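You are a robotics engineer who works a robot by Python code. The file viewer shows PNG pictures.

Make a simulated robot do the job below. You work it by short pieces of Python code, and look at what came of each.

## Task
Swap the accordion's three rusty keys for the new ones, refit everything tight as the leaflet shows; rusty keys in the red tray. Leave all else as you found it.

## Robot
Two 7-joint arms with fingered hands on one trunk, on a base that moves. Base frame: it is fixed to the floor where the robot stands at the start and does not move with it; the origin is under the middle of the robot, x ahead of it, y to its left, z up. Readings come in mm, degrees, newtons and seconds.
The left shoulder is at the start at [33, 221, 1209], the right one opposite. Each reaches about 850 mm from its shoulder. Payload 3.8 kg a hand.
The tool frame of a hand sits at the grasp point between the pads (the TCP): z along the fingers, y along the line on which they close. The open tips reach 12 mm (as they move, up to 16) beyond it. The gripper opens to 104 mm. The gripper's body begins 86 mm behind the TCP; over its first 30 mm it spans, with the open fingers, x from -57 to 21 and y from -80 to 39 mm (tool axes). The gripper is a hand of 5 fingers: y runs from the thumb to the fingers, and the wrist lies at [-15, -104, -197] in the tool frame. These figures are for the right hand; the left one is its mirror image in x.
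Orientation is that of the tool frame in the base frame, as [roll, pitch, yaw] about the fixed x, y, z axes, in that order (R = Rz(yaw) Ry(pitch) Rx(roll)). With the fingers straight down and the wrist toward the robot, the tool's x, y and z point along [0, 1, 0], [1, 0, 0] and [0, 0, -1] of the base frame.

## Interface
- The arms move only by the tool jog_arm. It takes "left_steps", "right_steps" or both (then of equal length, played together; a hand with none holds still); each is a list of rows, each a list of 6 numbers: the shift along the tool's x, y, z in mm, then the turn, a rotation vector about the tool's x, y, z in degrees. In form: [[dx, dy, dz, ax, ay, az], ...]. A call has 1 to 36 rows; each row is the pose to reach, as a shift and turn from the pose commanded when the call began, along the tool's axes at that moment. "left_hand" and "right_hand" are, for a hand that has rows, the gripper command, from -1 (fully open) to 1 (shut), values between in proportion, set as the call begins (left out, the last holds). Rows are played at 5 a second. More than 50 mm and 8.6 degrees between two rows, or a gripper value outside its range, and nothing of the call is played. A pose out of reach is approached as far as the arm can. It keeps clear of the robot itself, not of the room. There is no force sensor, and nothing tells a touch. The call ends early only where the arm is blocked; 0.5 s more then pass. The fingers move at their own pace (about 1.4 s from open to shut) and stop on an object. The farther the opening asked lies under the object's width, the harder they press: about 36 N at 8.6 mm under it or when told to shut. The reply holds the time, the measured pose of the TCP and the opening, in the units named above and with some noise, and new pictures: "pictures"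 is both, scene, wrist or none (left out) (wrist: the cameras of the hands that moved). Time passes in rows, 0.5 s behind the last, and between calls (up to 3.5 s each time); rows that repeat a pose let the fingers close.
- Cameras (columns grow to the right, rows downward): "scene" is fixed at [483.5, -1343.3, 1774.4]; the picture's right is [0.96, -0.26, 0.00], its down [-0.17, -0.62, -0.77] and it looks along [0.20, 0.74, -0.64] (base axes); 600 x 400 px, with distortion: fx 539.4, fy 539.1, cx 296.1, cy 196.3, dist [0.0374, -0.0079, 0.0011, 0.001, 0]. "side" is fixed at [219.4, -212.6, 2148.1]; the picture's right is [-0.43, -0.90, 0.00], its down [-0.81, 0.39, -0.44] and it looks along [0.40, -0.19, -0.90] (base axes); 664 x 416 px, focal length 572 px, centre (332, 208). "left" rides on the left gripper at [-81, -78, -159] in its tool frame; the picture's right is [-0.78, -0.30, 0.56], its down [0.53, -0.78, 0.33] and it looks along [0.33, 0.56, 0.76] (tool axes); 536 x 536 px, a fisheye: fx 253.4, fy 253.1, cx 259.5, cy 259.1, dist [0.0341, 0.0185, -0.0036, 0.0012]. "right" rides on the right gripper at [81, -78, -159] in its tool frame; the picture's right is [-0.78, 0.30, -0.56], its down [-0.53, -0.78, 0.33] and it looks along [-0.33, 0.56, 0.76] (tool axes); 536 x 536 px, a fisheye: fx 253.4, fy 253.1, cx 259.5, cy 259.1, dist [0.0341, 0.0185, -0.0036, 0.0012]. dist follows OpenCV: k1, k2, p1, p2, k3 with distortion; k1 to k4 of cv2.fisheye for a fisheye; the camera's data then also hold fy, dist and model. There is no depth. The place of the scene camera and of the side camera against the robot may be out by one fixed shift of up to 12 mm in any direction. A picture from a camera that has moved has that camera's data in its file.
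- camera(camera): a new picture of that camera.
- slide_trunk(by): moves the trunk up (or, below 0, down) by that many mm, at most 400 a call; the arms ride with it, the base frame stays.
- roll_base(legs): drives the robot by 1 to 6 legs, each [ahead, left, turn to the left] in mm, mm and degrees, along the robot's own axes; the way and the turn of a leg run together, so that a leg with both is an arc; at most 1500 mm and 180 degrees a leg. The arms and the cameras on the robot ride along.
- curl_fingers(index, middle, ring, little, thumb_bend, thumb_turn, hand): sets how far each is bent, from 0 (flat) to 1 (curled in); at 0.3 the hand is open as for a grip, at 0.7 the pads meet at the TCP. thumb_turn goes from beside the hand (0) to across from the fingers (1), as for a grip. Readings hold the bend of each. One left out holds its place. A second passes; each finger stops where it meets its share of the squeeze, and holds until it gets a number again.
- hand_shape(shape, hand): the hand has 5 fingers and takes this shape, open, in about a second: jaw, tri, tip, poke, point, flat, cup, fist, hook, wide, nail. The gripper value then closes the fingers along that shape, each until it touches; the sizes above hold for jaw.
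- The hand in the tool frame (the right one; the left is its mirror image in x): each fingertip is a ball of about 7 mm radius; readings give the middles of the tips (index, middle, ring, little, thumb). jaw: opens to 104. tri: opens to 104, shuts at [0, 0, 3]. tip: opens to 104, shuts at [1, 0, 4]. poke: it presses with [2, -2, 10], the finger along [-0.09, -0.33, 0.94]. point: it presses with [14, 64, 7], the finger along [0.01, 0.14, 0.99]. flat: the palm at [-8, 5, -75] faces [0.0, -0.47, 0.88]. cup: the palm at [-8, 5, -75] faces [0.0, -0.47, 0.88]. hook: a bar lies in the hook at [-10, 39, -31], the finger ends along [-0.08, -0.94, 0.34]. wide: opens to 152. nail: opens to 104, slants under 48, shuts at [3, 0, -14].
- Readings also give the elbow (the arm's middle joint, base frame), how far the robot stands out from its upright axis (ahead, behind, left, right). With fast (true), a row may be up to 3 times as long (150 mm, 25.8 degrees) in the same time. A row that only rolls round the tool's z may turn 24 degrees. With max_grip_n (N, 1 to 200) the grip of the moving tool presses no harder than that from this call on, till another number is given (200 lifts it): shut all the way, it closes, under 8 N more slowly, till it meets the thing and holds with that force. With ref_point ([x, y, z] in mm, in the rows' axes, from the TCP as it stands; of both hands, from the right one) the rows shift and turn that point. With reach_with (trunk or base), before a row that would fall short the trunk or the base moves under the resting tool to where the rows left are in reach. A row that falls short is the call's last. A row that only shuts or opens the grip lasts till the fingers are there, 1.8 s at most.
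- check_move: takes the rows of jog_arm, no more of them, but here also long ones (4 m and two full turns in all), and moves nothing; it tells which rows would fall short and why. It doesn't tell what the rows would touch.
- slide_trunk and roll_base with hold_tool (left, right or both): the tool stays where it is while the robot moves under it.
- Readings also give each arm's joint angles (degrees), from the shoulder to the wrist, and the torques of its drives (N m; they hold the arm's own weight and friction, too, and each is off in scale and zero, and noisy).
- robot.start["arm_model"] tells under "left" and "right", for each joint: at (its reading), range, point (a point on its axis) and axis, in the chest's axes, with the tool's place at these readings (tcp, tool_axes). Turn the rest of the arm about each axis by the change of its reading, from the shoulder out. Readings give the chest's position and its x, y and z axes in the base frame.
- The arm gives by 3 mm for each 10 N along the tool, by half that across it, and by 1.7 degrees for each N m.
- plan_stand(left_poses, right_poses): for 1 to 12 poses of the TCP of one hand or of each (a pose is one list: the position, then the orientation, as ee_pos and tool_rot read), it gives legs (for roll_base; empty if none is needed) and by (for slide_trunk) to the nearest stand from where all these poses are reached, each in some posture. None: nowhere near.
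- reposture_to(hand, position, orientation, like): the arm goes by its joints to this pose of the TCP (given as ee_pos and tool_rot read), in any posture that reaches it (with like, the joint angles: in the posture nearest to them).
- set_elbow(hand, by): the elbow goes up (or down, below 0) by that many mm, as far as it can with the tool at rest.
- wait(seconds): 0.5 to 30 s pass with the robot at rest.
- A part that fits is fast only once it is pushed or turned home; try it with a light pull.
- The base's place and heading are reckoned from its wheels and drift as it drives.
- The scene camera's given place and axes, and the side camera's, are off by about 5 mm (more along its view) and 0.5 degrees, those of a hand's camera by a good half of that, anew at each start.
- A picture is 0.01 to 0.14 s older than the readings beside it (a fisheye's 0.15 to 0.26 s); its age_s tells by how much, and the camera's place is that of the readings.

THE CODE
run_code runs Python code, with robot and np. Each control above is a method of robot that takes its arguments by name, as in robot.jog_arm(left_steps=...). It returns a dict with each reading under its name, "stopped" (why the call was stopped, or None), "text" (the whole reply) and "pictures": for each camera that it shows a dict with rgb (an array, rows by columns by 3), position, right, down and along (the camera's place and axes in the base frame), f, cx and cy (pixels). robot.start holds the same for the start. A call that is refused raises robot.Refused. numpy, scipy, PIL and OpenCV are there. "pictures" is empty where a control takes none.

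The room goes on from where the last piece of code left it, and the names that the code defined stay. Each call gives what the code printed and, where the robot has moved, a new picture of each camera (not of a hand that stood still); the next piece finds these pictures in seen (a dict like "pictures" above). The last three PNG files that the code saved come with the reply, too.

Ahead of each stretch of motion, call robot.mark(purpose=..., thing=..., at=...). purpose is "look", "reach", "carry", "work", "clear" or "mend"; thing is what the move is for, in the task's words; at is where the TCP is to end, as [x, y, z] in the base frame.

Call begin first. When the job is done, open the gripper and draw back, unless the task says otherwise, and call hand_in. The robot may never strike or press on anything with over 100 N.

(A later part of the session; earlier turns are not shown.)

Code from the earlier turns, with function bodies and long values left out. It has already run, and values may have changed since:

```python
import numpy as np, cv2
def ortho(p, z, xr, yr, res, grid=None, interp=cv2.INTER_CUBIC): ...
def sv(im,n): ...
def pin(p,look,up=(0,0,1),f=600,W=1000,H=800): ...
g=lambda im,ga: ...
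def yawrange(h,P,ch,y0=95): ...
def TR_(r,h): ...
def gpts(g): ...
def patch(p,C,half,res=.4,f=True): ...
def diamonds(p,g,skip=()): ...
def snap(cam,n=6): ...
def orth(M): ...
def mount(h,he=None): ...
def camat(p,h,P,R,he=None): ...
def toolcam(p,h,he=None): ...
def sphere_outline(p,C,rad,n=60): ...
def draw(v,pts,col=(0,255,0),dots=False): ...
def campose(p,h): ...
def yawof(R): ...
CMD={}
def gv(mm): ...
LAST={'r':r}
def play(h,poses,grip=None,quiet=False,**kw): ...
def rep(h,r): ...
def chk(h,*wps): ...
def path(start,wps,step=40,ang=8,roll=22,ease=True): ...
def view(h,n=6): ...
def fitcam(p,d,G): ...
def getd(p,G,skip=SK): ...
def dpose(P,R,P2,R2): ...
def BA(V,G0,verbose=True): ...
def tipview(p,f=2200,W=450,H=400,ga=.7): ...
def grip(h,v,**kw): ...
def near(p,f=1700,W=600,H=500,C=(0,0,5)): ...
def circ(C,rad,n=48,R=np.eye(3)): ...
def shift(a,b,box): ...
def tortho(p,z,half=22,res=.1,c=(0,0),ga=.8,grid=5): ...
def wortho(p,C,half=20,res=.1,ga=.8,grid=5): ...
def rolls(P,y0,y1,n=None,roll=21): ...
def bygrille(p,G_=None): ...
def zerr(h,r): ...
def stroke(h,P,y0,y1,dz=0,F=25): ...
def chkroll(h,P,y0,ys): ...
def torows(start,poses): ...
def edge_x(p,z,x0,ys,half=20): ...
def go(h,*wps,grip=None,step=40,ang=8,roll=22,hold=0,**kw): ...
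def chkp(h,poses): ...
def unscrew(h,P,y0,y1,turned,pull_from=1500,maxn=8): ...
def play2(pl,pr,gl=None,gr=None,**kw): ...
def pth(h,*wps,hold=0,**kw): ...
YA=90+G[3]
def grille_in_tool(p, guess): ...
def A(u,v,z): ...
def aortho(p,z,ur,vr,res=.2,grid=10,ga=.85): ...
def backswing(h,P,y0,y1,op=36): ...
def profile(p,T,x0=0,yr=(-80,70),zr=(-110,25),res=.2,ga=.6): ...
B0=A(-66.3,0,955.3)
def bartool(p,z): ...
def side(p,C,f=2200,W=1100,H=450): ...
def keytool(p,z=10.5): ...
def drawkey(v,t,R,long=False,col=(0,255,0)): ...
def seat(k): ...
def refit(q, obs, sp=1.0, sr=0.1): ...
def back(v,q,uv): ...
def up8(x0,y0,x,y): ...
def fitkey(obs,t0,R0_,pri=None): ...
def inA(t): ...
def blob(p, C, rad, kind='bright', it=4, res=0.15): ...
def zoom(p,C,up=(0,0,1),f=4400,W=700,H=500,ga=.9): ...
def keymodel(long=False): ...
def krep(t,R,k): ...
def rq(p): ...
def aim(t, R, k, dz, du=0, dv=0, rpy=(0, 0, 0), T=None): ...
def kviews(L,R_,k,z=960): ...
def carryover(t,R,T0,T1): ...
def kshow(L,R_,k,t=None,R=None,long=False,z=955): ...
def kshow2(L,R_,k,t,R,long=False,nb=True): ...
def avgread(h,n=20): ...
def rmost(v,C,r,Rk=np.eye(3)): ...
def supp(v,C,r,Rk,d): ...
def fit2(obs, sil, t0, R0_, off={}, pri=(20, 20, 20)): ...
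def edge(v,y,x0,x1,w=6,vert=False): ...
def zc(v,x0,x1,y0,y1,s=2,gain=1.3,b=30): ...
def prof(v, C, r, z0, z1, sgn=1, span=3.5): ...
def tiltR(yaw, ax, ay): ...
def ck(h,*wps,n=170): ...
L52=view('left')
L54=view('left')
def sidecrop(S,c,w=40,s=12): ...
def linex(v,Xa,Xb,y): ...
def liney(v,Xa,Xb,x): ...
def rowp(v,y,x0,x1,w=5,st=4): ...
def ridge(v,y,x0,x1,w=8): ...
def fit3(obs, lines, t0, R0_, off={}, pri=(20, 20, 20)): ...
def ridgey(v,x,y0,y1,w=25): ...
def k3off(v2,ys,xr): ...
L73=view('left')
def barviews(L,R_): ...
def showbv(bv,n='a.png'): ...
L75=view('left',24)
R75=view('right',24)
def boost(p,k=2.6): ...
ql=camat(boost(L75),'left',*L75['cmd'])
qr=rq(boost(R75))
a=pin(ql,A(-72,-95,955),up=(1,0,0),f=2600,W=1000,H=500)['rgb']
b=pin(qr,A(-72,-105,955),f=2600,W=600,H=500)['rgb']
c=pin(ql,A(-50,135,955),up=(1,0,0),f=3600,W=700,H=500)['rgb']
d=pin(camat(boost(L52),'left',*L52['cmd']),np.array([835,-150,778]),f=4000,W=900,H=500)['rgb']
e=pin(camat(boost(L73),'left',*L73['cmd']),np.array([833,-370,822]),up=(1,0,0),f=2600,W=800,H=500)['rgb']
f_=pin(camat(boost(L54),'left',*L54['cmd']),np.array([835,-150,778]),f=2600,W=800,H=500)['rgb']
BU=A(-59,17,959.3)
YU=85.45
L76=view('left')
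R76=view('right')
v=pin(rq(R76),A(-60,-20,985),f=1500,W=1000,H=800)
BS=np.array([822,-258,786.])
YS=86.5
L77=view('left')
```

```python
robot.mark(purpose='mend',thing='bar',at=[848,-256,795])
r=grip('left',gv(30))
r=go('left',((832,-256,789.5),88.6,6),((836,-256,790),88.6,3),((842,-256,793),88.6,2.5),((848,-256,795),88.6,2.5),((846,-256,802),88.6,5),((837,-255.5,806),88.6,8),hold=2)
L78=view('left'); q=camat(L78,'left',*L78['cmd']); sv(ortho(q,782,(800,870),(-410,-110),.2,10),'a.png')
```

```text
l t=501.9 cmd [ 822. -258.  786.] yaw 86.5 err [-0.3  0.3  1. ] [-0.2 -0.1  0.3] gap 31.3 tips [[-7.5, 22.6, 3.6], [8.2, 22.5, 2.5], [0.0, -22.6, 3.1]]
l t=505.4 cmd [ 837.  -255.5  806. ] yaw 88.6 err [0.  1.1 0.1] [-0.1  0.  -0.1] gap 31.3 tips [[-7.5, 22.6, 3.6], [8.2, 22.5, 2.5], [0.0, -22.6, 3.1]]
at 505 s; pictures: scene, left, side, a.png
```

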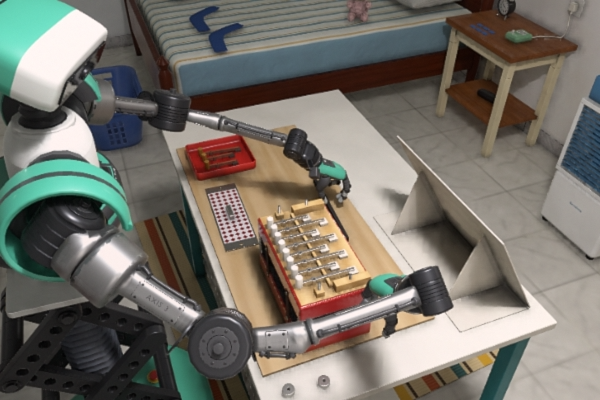

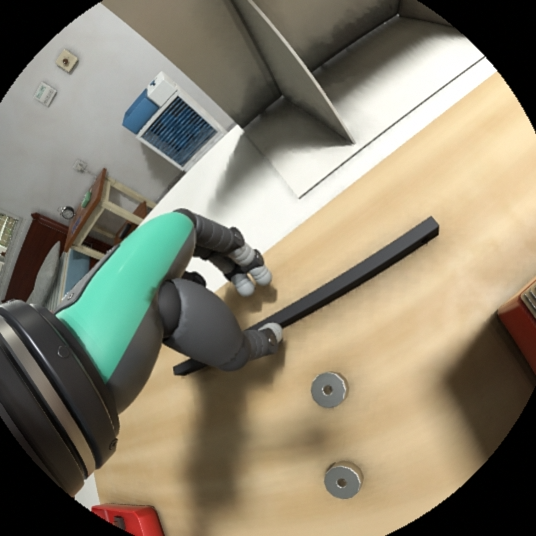

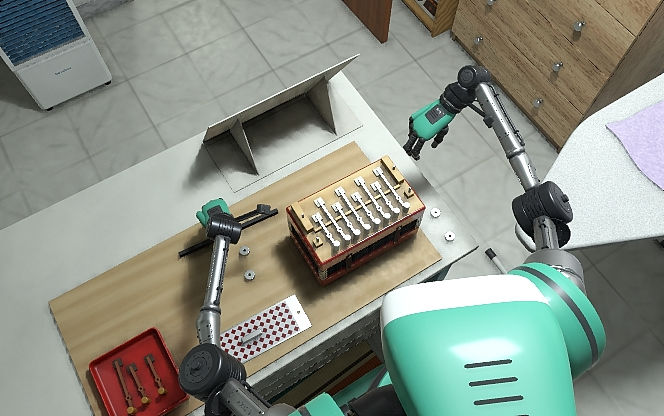

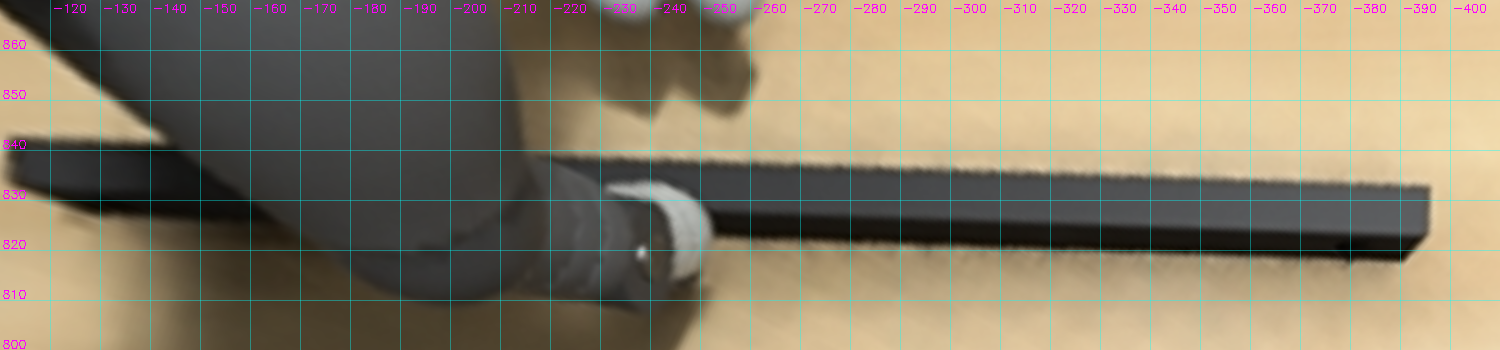

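```python
Y=88.0; pts=[(837.5,794),(838.8,788.8),(841.5,789),(844,791.9),(847,794.3),(850.3,796.2),(853.8,797.5),(857.5,798)]
robot.mark(purpose='mend',thing='bar',at=[857.5,-255.5,798])
r=go('left',*[((x,-255.5,z),Y,7) for x,z in pts],((853,-255.5,805),Y,9),((844,-255.5,807),Y,10),hold=2)
L79=view('left'); q=camat(L79,'left',*L79['cmd']); sv(ortho(q,782,(810,880),(-410,-110),.2,10),'a.png')
```

```text
l t=508.3 cmd [ 844.  -255.5  807. ] yaw 88.0 err [-0.1  0.8  0.4] [-0.1  0.   0. ] gap 31.3 tips [[-7.5, 22.6, 3.6], [8.2, 22.5, 2.5], [0.0, -22.6, 3.1]]
at 508 s; pictures: scene, left, side, a.png
```

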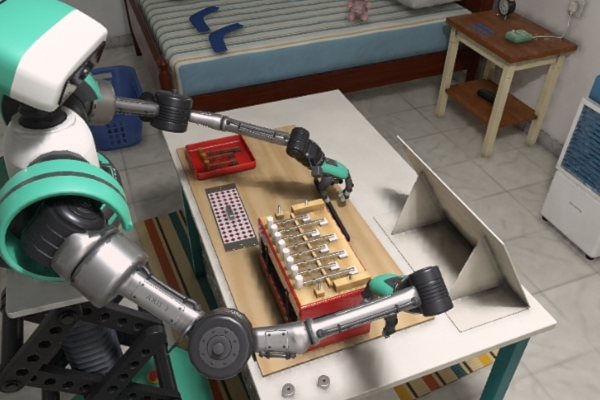

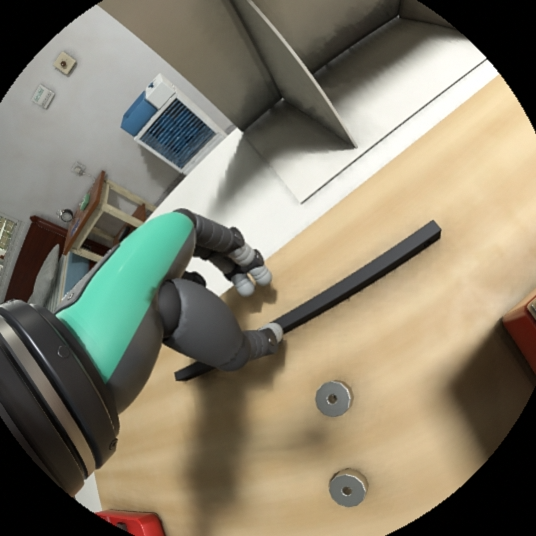

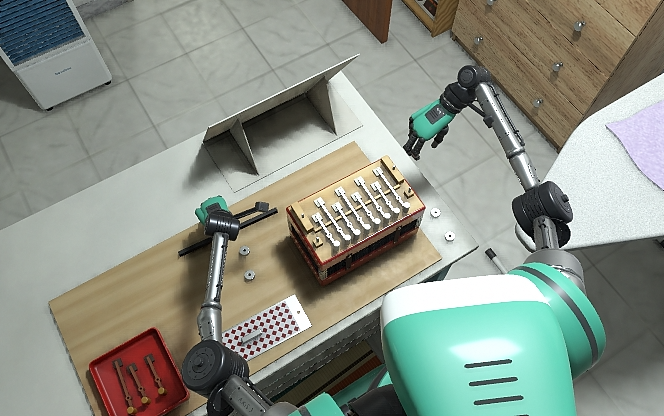

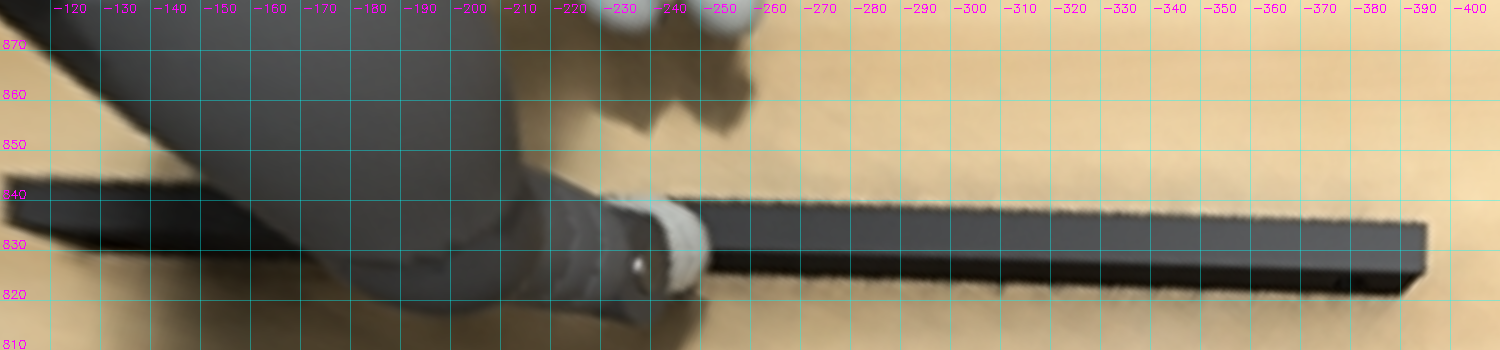

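```python
pts=[(841,796),(841.5,786.3),(844,786.4),(846.4,789.0),(849.2,791.1),(852.3,792.5),(855.4,793.2),(858.9,793.5),(862,794.3)]
robot.mark(purpose='mend',thing='bar',at=[862,-255.5,794.3])
r=go('left',*[((x,-255.5,z),Y,11) for x,z in pts],((858,-255.5,803),Y,10),((847,-255.5,806),Y,12),hold=2)
L80=view('left'); q=camat(L80,'left',*L80['cmd']); sv(ortho(q,782,(810,880),(-410,-110),.2,10),'a.png')
```

```text
l t=511.6 cmd [ 847.  -255.5  806. ] yaw 88.0 err [-1.7  0.3  1.6] [-0.1  0.   0. ] gap 31.4 tips [[-7.5, 22.6, 3.6], [8.2, 22.5, 2.5], [0.0, -22.6, 3.1]]
at 512 s; pictures: scene, side, a.png
```

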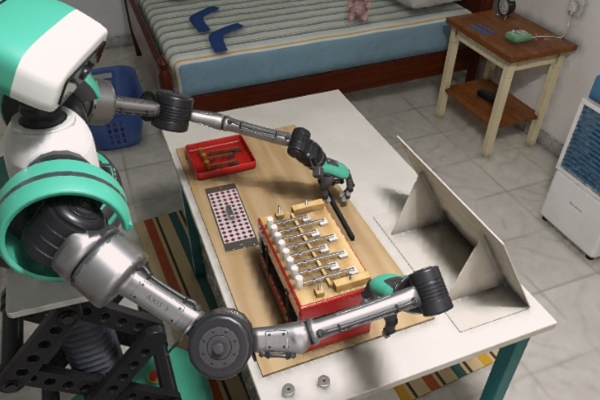

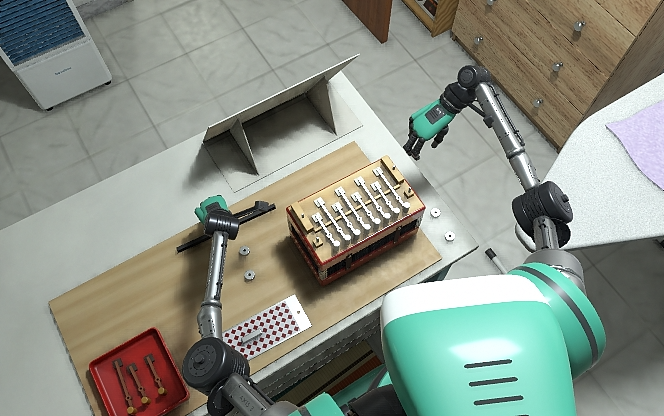

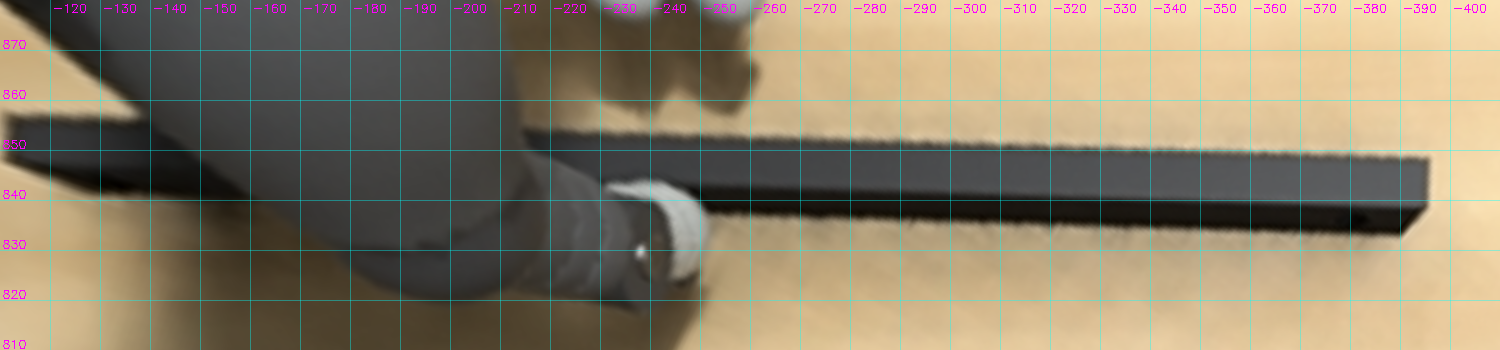

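```python
q=camat(L80,'left',*L80['cmd'])
im=ortho(q,789.3,(830,860),(-400,-260),.1,None).astype(float).mean(2)
for y in(-265,-380):
    pr=im[:,int((-260-y)/.1)-20:int((-260-y)/.1)+20].mean(1); k=np.argmax(pr<(pr[:10].mean()+pr[150])/2); print(y,'far edge',860-k*.1)
    if y==-265: far=860-k*.1+.3
x0=far-1.5-22.5; print(x0)
robot.mark(purpose='mend',thing='bar',at=[x0+24,-255.5,803])
r=go('left',((x0,-255.5,803),Y,12),((x0,-255.5,796),Y,3.5),((x0,-255.5,796),Y),((x0+8,-255.5,795.7),Y,2.7),((x0+14,-255.5,795.5),Y,3),((x0+24,-255.5,802),Y,6),((x0+26,-255.5,807),Y,6),hold=2)
L81=view('left'); q=camat(L81,'left',*L81['cmd']); sv(ortho(q,782,(820,890),(-410,-110),.2,10),'a.png')
```

```text
-265 far edge 849.0
-380 far edge 845.7
825.3
l t=515.0 cmd [ 851.3 -255.5  807. ] yaw 88.0 err [-1.1  1.3  1. ] [-0.1  0.   0. ] gap 31.3 tips [[-9.0, 21.3, 3.4], [8.6, 22.2, 4.0], [0.0, -22.6, 3.1]]
at 515 s; pictures: scene, left, side, a.png
```

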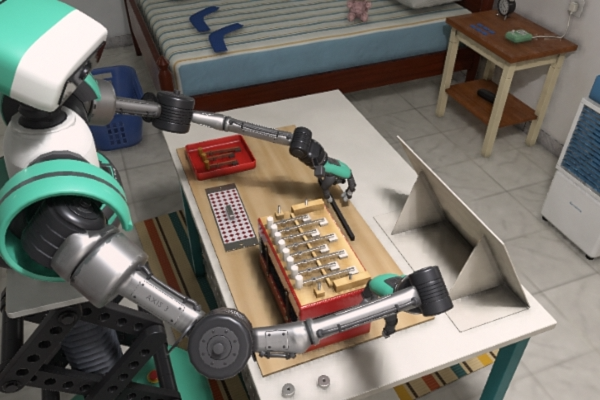

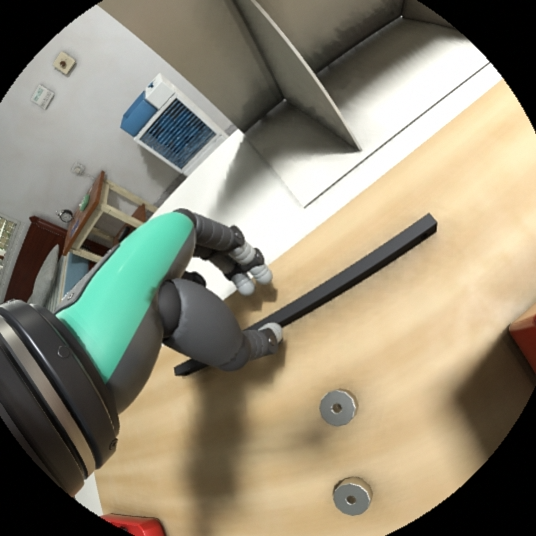

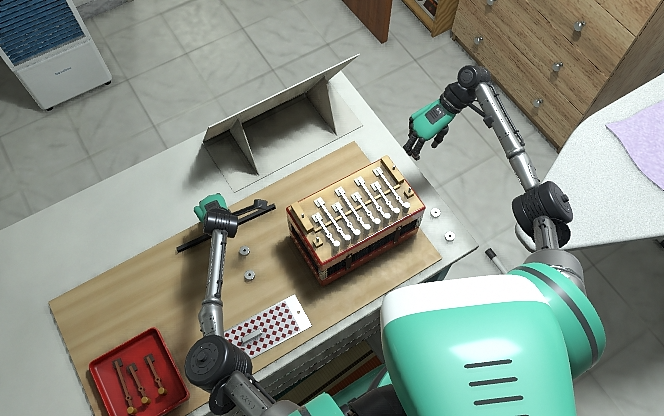

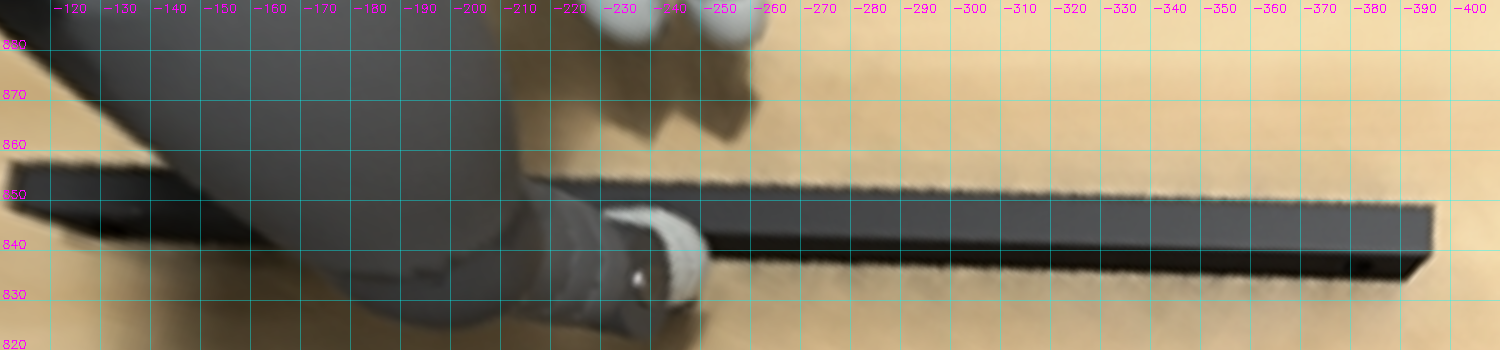

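```python
x0=849.8-2.5-22
robot.mark(purpose='mend',thing='bar',at=[x0+7,-255.5,794])
r=go('left',((x0,-255.5,802),Y,14),((x0,-255.5,794.3),Y,3.5),((x0,-255.5,794.3),Y),((x0+7,-255.5,794),Y,2.4),hold=2)
L82=view('left'); q=camat(L82,'left',*L82['cmd']); 
v=pin(q,np.array([847,-310,785.]),up=(1,0,0),f=1700,W=1500,H=600); sv(g(v['rgb'],.7),'a.png')
sv(ortho(q,789.3,(820,890),(-410,-110),.2,10),'b.png')
```

```text
l t=517.3 cmd [ 832.3 -255.5  794. ] yaw 88.0 err [ 1.4 -0.2  2. ] [-0.1 -0.3  0. ] gap 31.2 tips [[-8.6, 22.7, 4.4], [8.2, 21.4, 4.6], [0.0, -22.6, 3.1]]
at 517 s; pictures: scene, left, side, a.png, b.png
```

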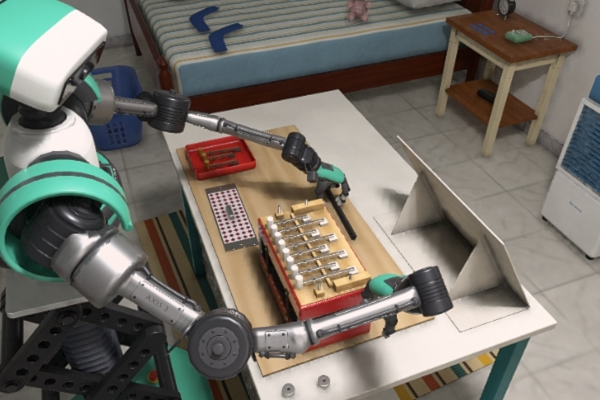

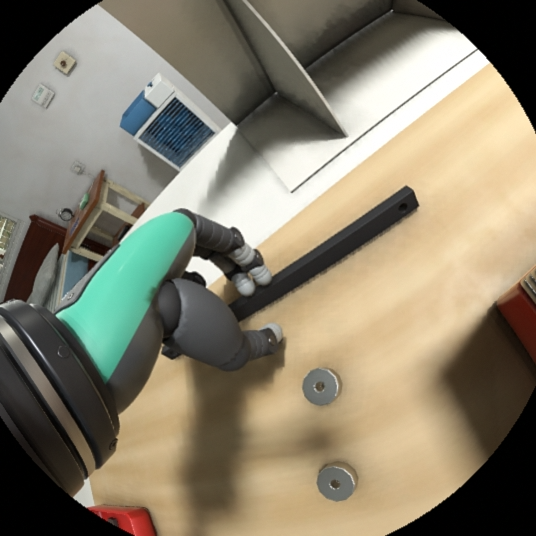

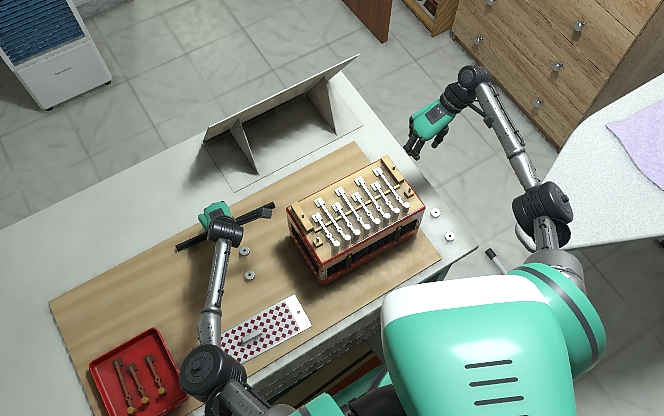

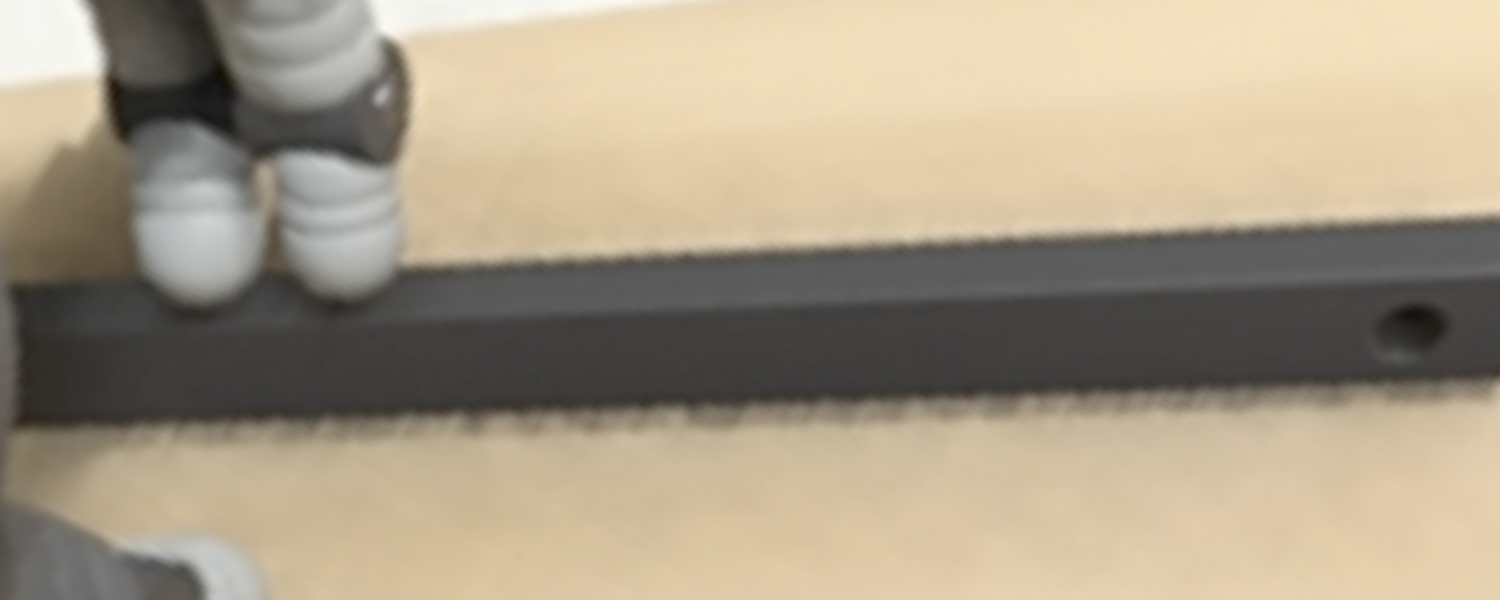

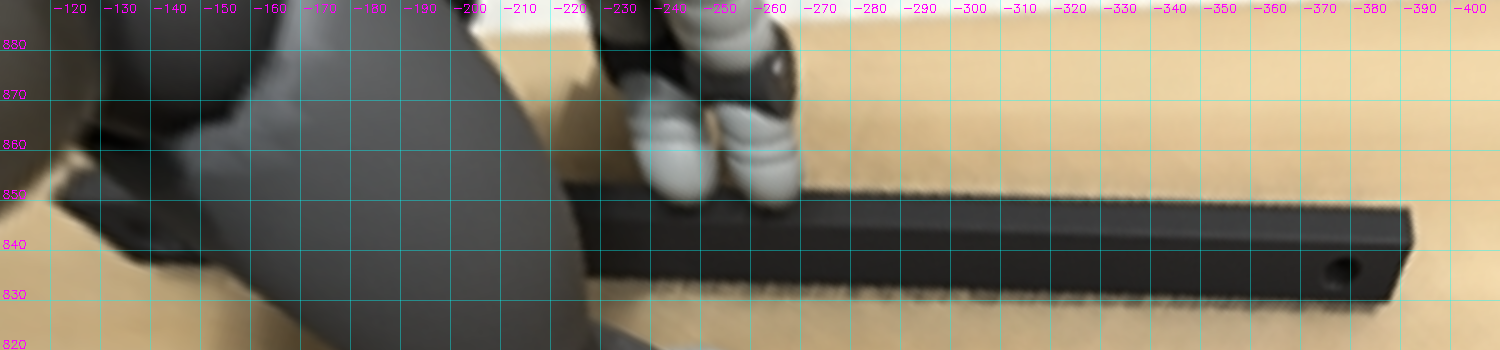

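```python
x1=CMD['left'][0][0]
r=go('left',((x1+4,-255.5,793),Y,2.2),((x1+9,-255.5,790.8),Y,2),((x1+12,-255.5,790),Y,3.2),((x1+19,-255.5,797),Y,6),((x1+22,-255.5,806),Y,10),hold=2)
L83=view('left'); q=camat(L83,'left',*L83['cmd']); sv(ortho(q,782,(820,890),(-410,-110),.2,10),'a.png')
```

```text
l t=520.3 cmd [ 854.3 -255.5  806. ] yaw 88.0 err [-0.9  0.6  0.3] [-0.1  0.   0. ] gap 31.0 tips [[-8.6, 22.7, 4.4], [8.2, 21.4, 4.6], [0.0, -22.6, 3.1]]
at 520 s; pictures: scene, left, side, a.png
```

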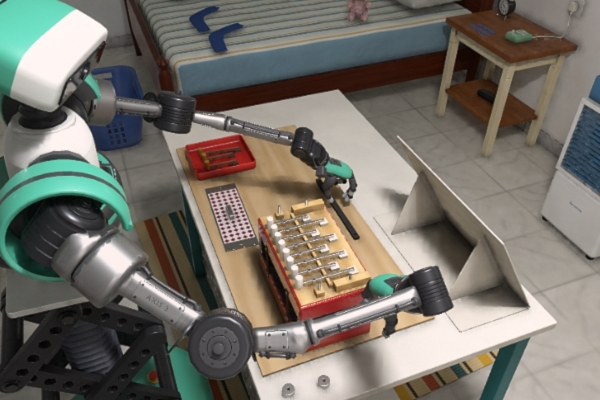

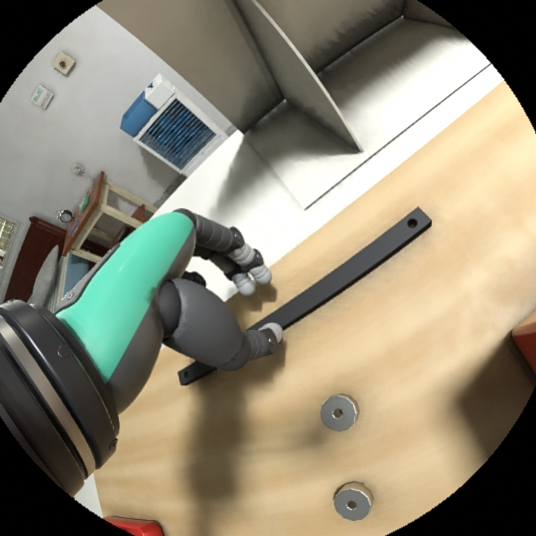

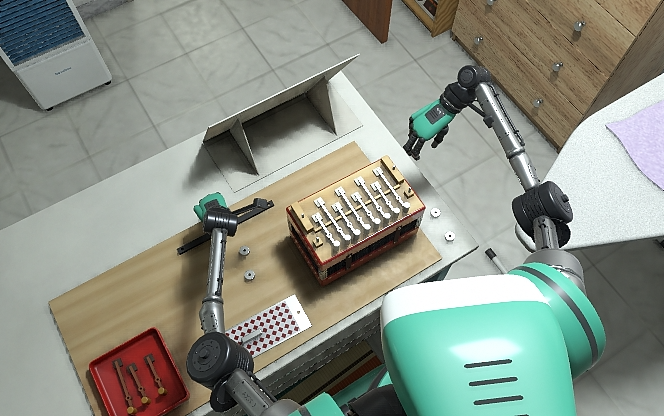

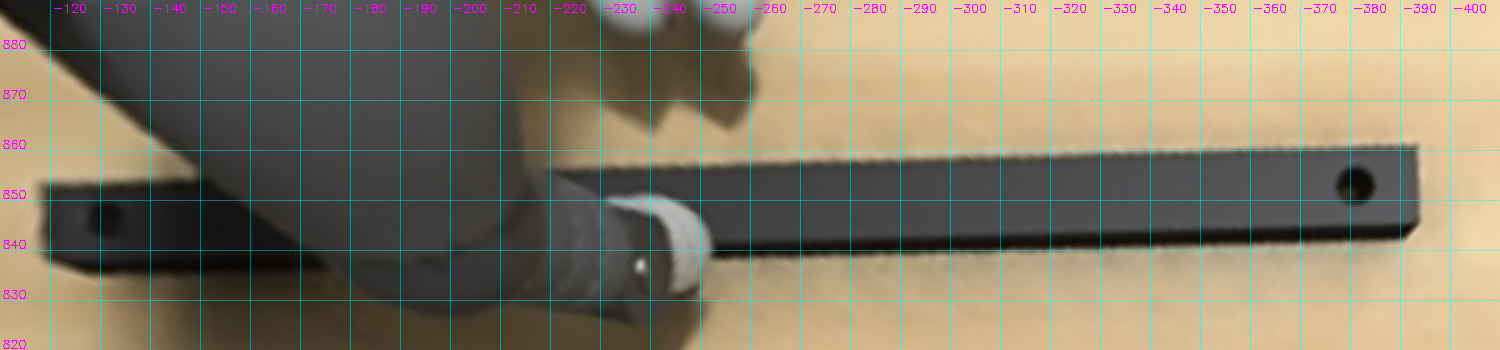

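```python
RB=tiltR(91.6,-4,0); BP=np.array([850.2,-256,779.9])
robot.mark(purpose='reach',thing='bar',at=[float(x) for x in BP])
r=go('left',(BP+[0,0,8],RB,10),(BP,RB,4),grip=gv(26),max_grip_n=40)
r=grip('left',gv(5),max_grip_n=40)
r=play('left',[CMD['left']])
L84=view('left')
robot.mark(purpose='carry',thing='bar',at=[float(x) for x in B0])
r=go('left',(BP+[0,0,8],RB,4),(BP+[-3,0,50],RB,18),hold=1)
L85=view('left')
def barh(L,dz):  # picture of the bar's top plane, dz above the TCP, in base axes about the TCP
    P,Rr=L['cmd']; q=camat(L,'left',P,Rr); q=dict(q); q['position']=q['position']-P
    return g(ortho(q,dz,(-25,25),(-150,150),.2,10),.8)
sv(np.vstack([barh(L84,2.1),barh(L85,2.1)]),'a.png')
```

```text
l t=521.6 cmd [ 850.2 -256.   779.9] yaw 91.6 err [ 0.3 -1.1  2.6] [-0.1  0.2  0.1] gap 24.3 tips [[-8.8, 20.5, 3.7], [8.7, 20.5, 3.1], [-0.1, -18.9, 3.3]]
l t=522.9 cmd [ 850.2 -256.   779.9] yaw 91.6 err [-1.6  0.5  1.9] [-0.2  0.1  0.2] gap 8.1 tips [[-11.2, 8.4, 3.9], [4.8, 11.2, 2.5], [0.5, -14.1, 1.8]]
l t=523.6 cmd [ 850.2 -256.   779.9] yaw 91.6 err [-1.6  0.1  2.1] [-0.1  0.2  0.1] gap 9.5 tips [[-9.0, 9.7, 3.6], [7.7, 11.4, 4.0], [1.7, -15.1, 2.6]]
l t=525.4 cmd [ 847.2 -256.   829.9] yaw 91.6 err [-1.3  0.6  1.2] [-0.   0.3  0.3] gap 9.3 tips [[-8.2, 11.3, 4.8], [8.5, 11.8, 4.5], [0.3, -13.5, 3.1]]
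at 525 s; pictures: scene, left, side, a.png
```

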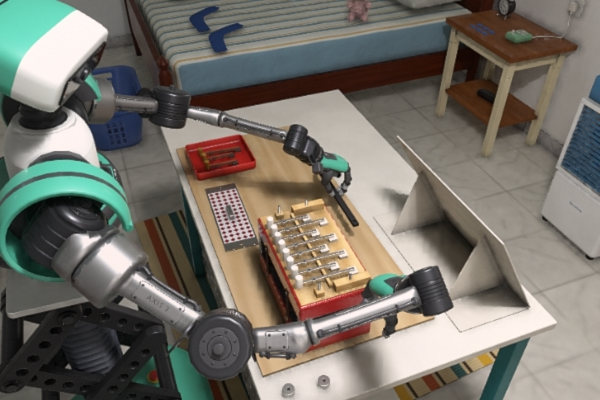

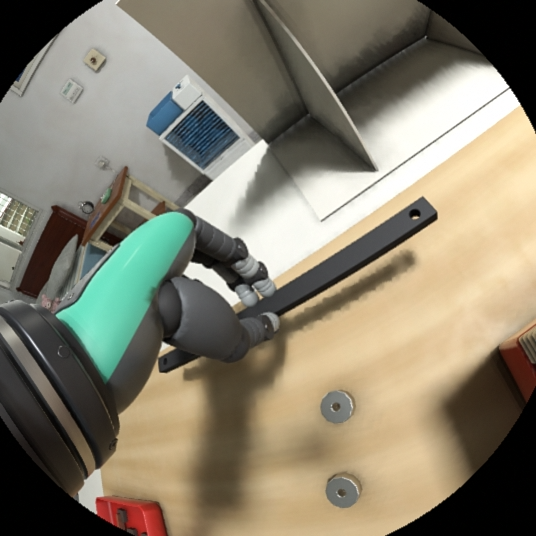

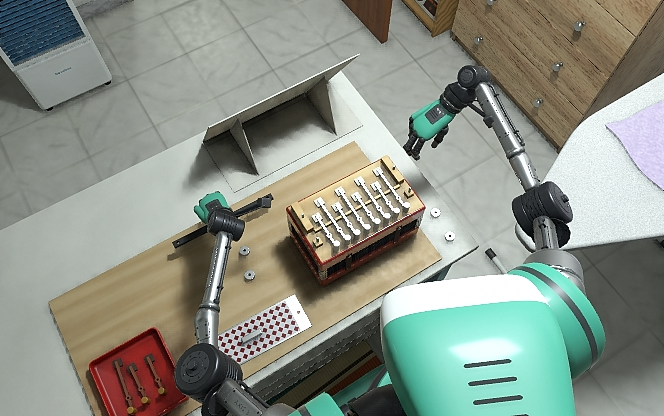

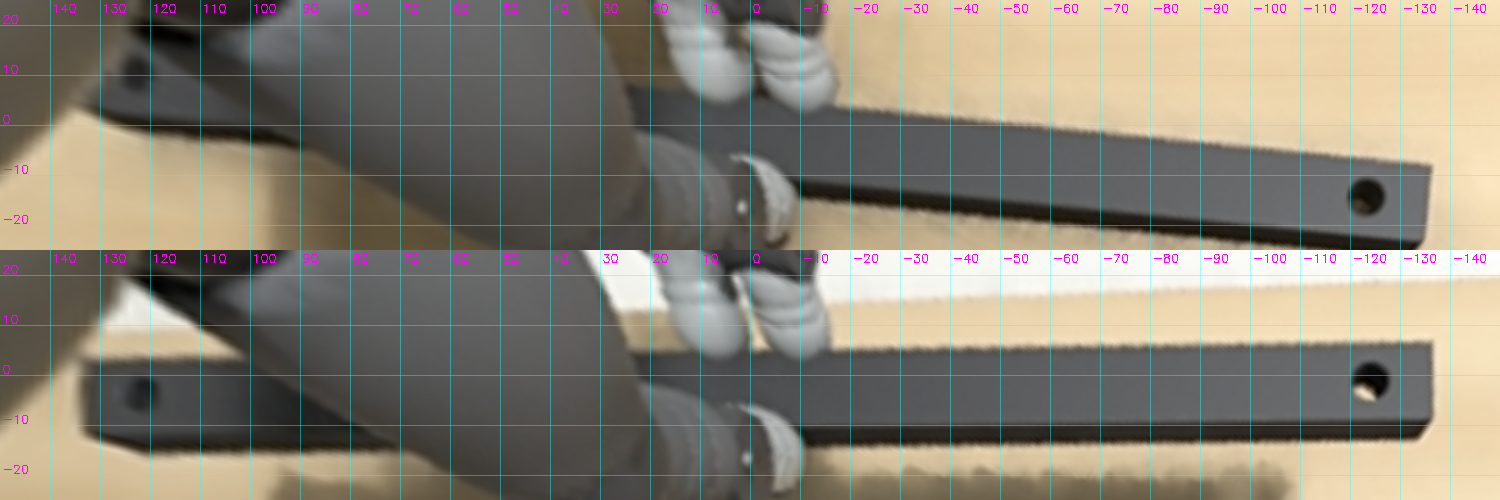

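```python
def barholes(L,guess=None):
    # the two holes in the base frame about the commanded TCP, taking the bar as level along its length
    P,Rr=L['cmd']; q=dict(camat(L,'left',P,Rr)); q['position']=q['position']-P
    return q
r=robot.wait(seconds=3); LAST['r']=r; print(r['left_finger_gap'],r['left_fingertips'])
L86=view('left')
sv(np.vstack([barh(L85,-.5),barh(L86,-.5)]),'a.png')
```

```text
9.4 [[-10.3, 10.6, 4.2], [8.2, 12.4, 4.7], [24.9, -3.9, -66.7], [37.2, -4.6, -70.9], [0.3, -13.5, 3.1]]
at 528 s; pictures: scene, side, a.png
```

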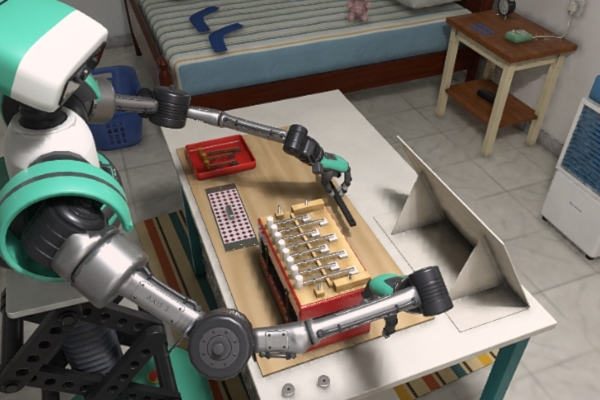

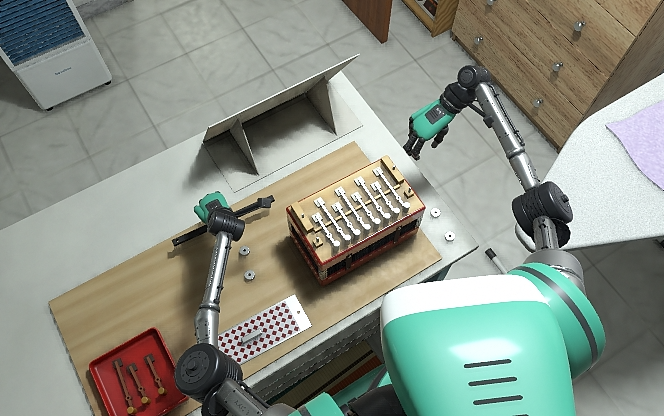

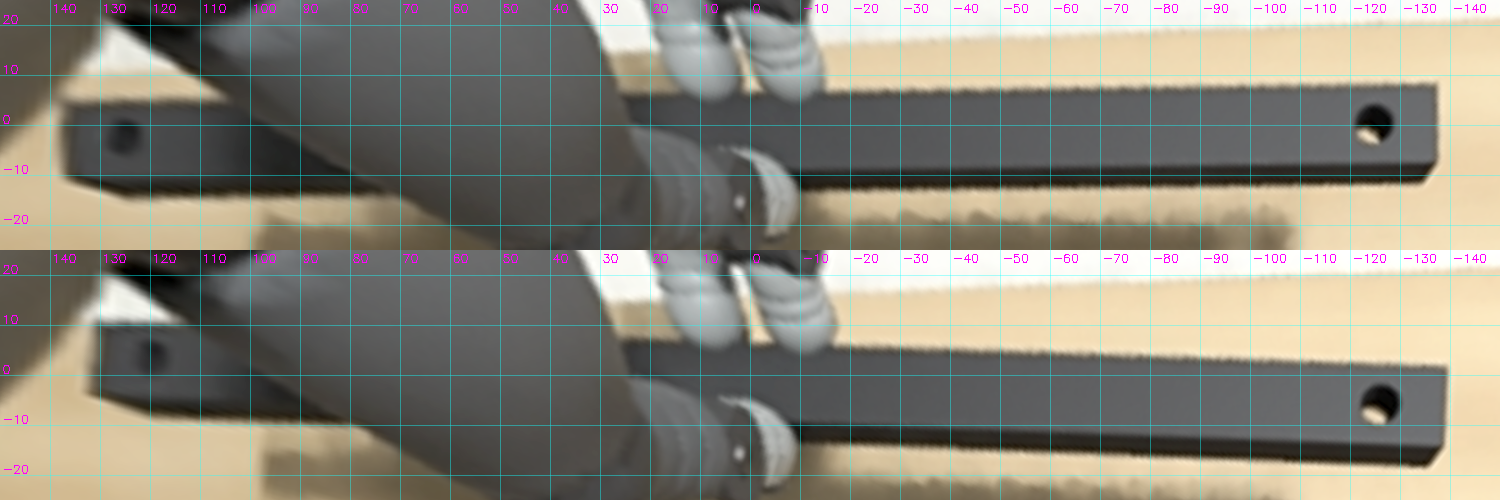

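```python
RB=tiltR(YA+1,-4,0); BH=A(-48.7,0,988)
robot.mark(purpose='carry',thing='bar',at=[float(x) for x in A(-48.7,0,956)])
r=go('left',((838,-265,990),RB,34),((790,-330,1004),RB,34),((690,-490,1004),RB,36),(BH+[0,0,8],RB,24),(BH,RB,8),hold=1)
L87=view('left'); R87=view('right')
ql=camat(L87,'left',*L87['cmd'])
sv(aortho(ql,987.5,(-90,-10),(-150,150),.2),'a.png')
v=pin(rq(R87),A(-55,-20,975),f=1500,W=1000,H=800); sv(g(v['rgb'],.8),'b.png')
```

```text
l t=532.8 cmd [ 656. -538.  988.] yaw 92.4 err [0.5 0.  0.2] [-0.1 -0.1 -0.1] gap 9.6 tips [[-7.9, 10.5, 4.0], [7.6, 11.2, 3.7], [-0.8, -14.3, 2.6]]
at 533 s; pictures: scene, left, side, a.png, b.png
```

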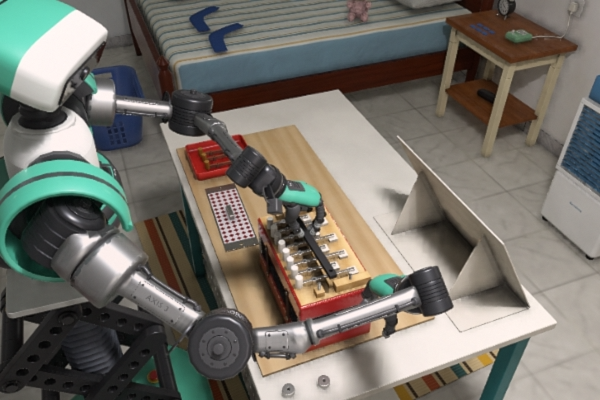

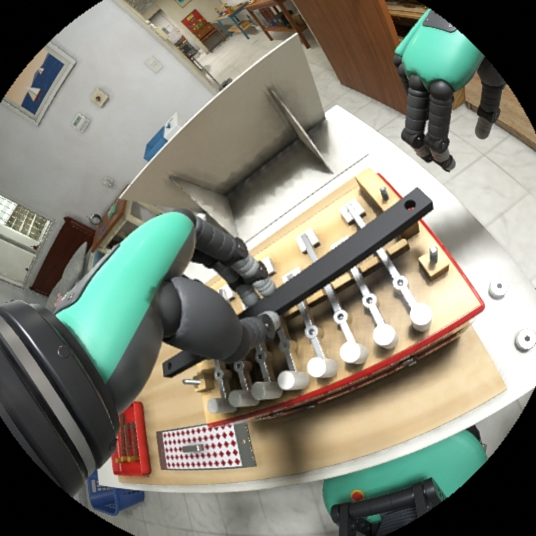

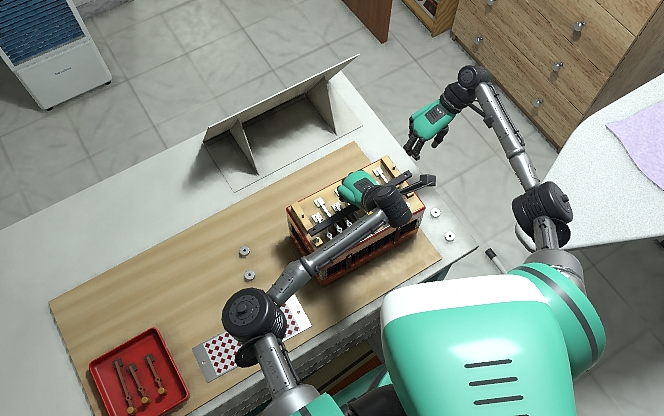

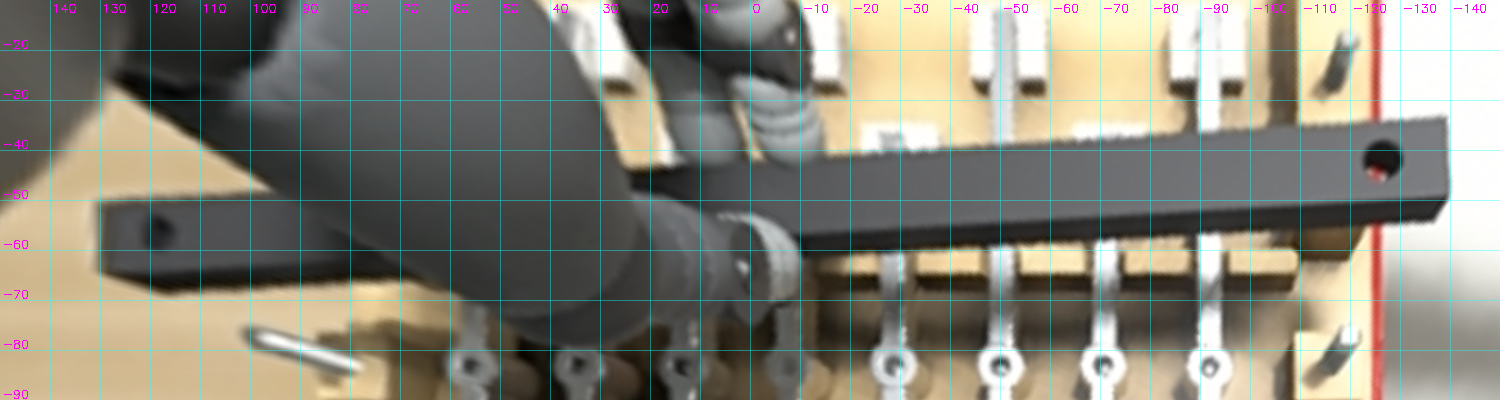

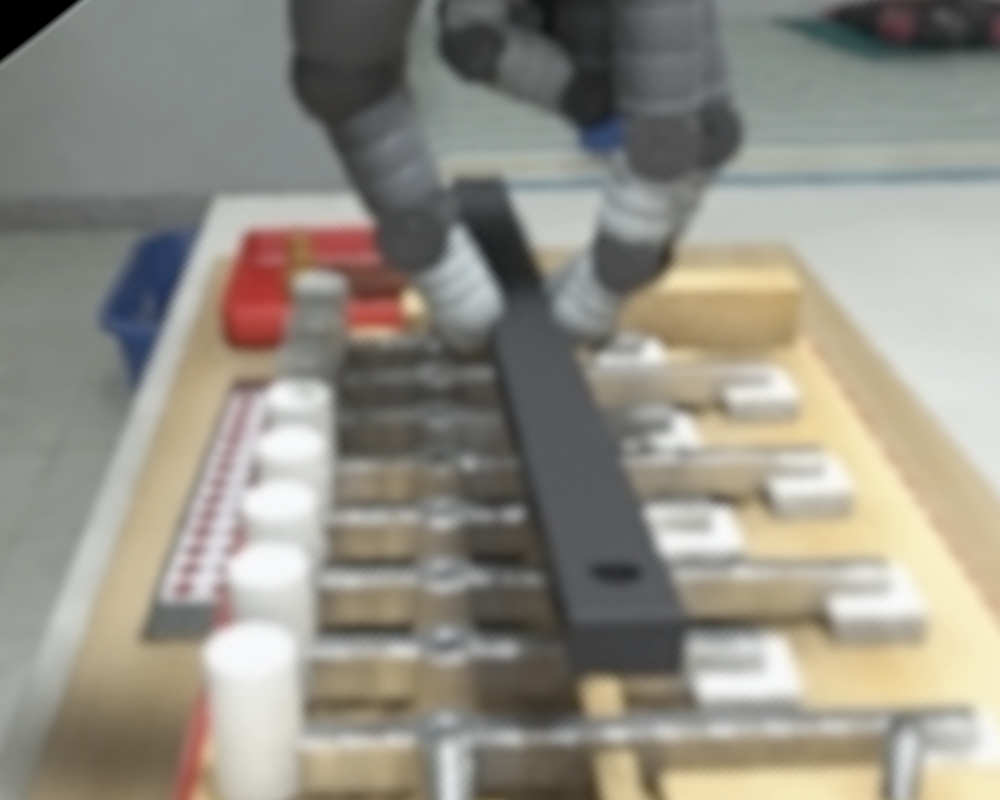

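```python
L=view('left'); R_=snap('right'); R_['cmd']=CMD['right']; R_['h']='right'
S=snap('side'); SC=snap('scene')
sv(np.hstack([g(L['rgb'],.8),g(R_['rgb'],.8)]),'a.png')
sv(cv2.resize(np.vstack([S['rgb'][:,:600],SC['rgb']]),None,fx=1.6,fy=1.6,interpolation=cv2.INTER_CUBIC),'b.png')
showbv(barviews(L,R_),'c.png')
print(LAST['r']['text'][:2500])
```

```text
clock: 532.8
left_ee_pos: [656.5, -538.0, 988.2]
left_tool_rot: [175.9, 0.1, 92.3]
left_finger_gap: 9.6
left_shape: tri
left_bend: [0.67, 0.67, 1.0, 1.0, 0.64, 1.0]
left_fingertips: [[-7.9, 10.5, 4.0], [7.6, 11.2, 3.7], [24.9, -3.9, -66.7], [37.2, -4.6, -70.9], [-0.8, -14.3, 2.6]]
left_joint angles: [76.6, 1.6, -79.1, 93.3, 31.1, -96.6, 81.0]
left_joint torques: [11.13, -2.75, 5.44, 1.78, -0.7, 0.21, -0.22]
left_elbow: [484.9, -209.3, 1122.9]
right_ee_pos: [723.5, -765.2, 934.9]
right_tool_rot: [179.7, 0.0, 179.9]
right_finger_gap: 42.1
right_shape: tri
right_bend: [0.54, 0.55, 0.95, 0.96, 0.53, 1.0]
right_fingertips: [[8.6, 28.6, 3.2], [-8.5, 27.2, 2.0], [-24.9, -6.9, -56.1], [-36.3, -8.9, -62.0], [0.4, -27.6, 3.0]]
right_joint angles: [52.7, 43.3, -21.1, 59.3, 83.4, -102.2, -86.0]
right_joint torques: [13.57, 5.84, 4.65, 3.58, 0.68, 0.09, -0.14]
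right_elbow: [419.1, -822.4, 1085.8]
left joints allow a turn about the tool's z of: [150.0, -60.0]
trunk travel left (down, up): [-284.0, 172.0]
robot x, y, heading: [181.2, -427.3, 2.9]
stands out: [589.0, 360.0, 333.0, 527.0]
chest position: [173.7, -424.8, 1211.6]
chest axes: [[0.9954, 0.053, -0.0796], [-0.0532, 0.9986, 0.0002], [0.0795, 0.004, 0.9968]]
at 533 s; pictures: a.png, b.png, c.png
```

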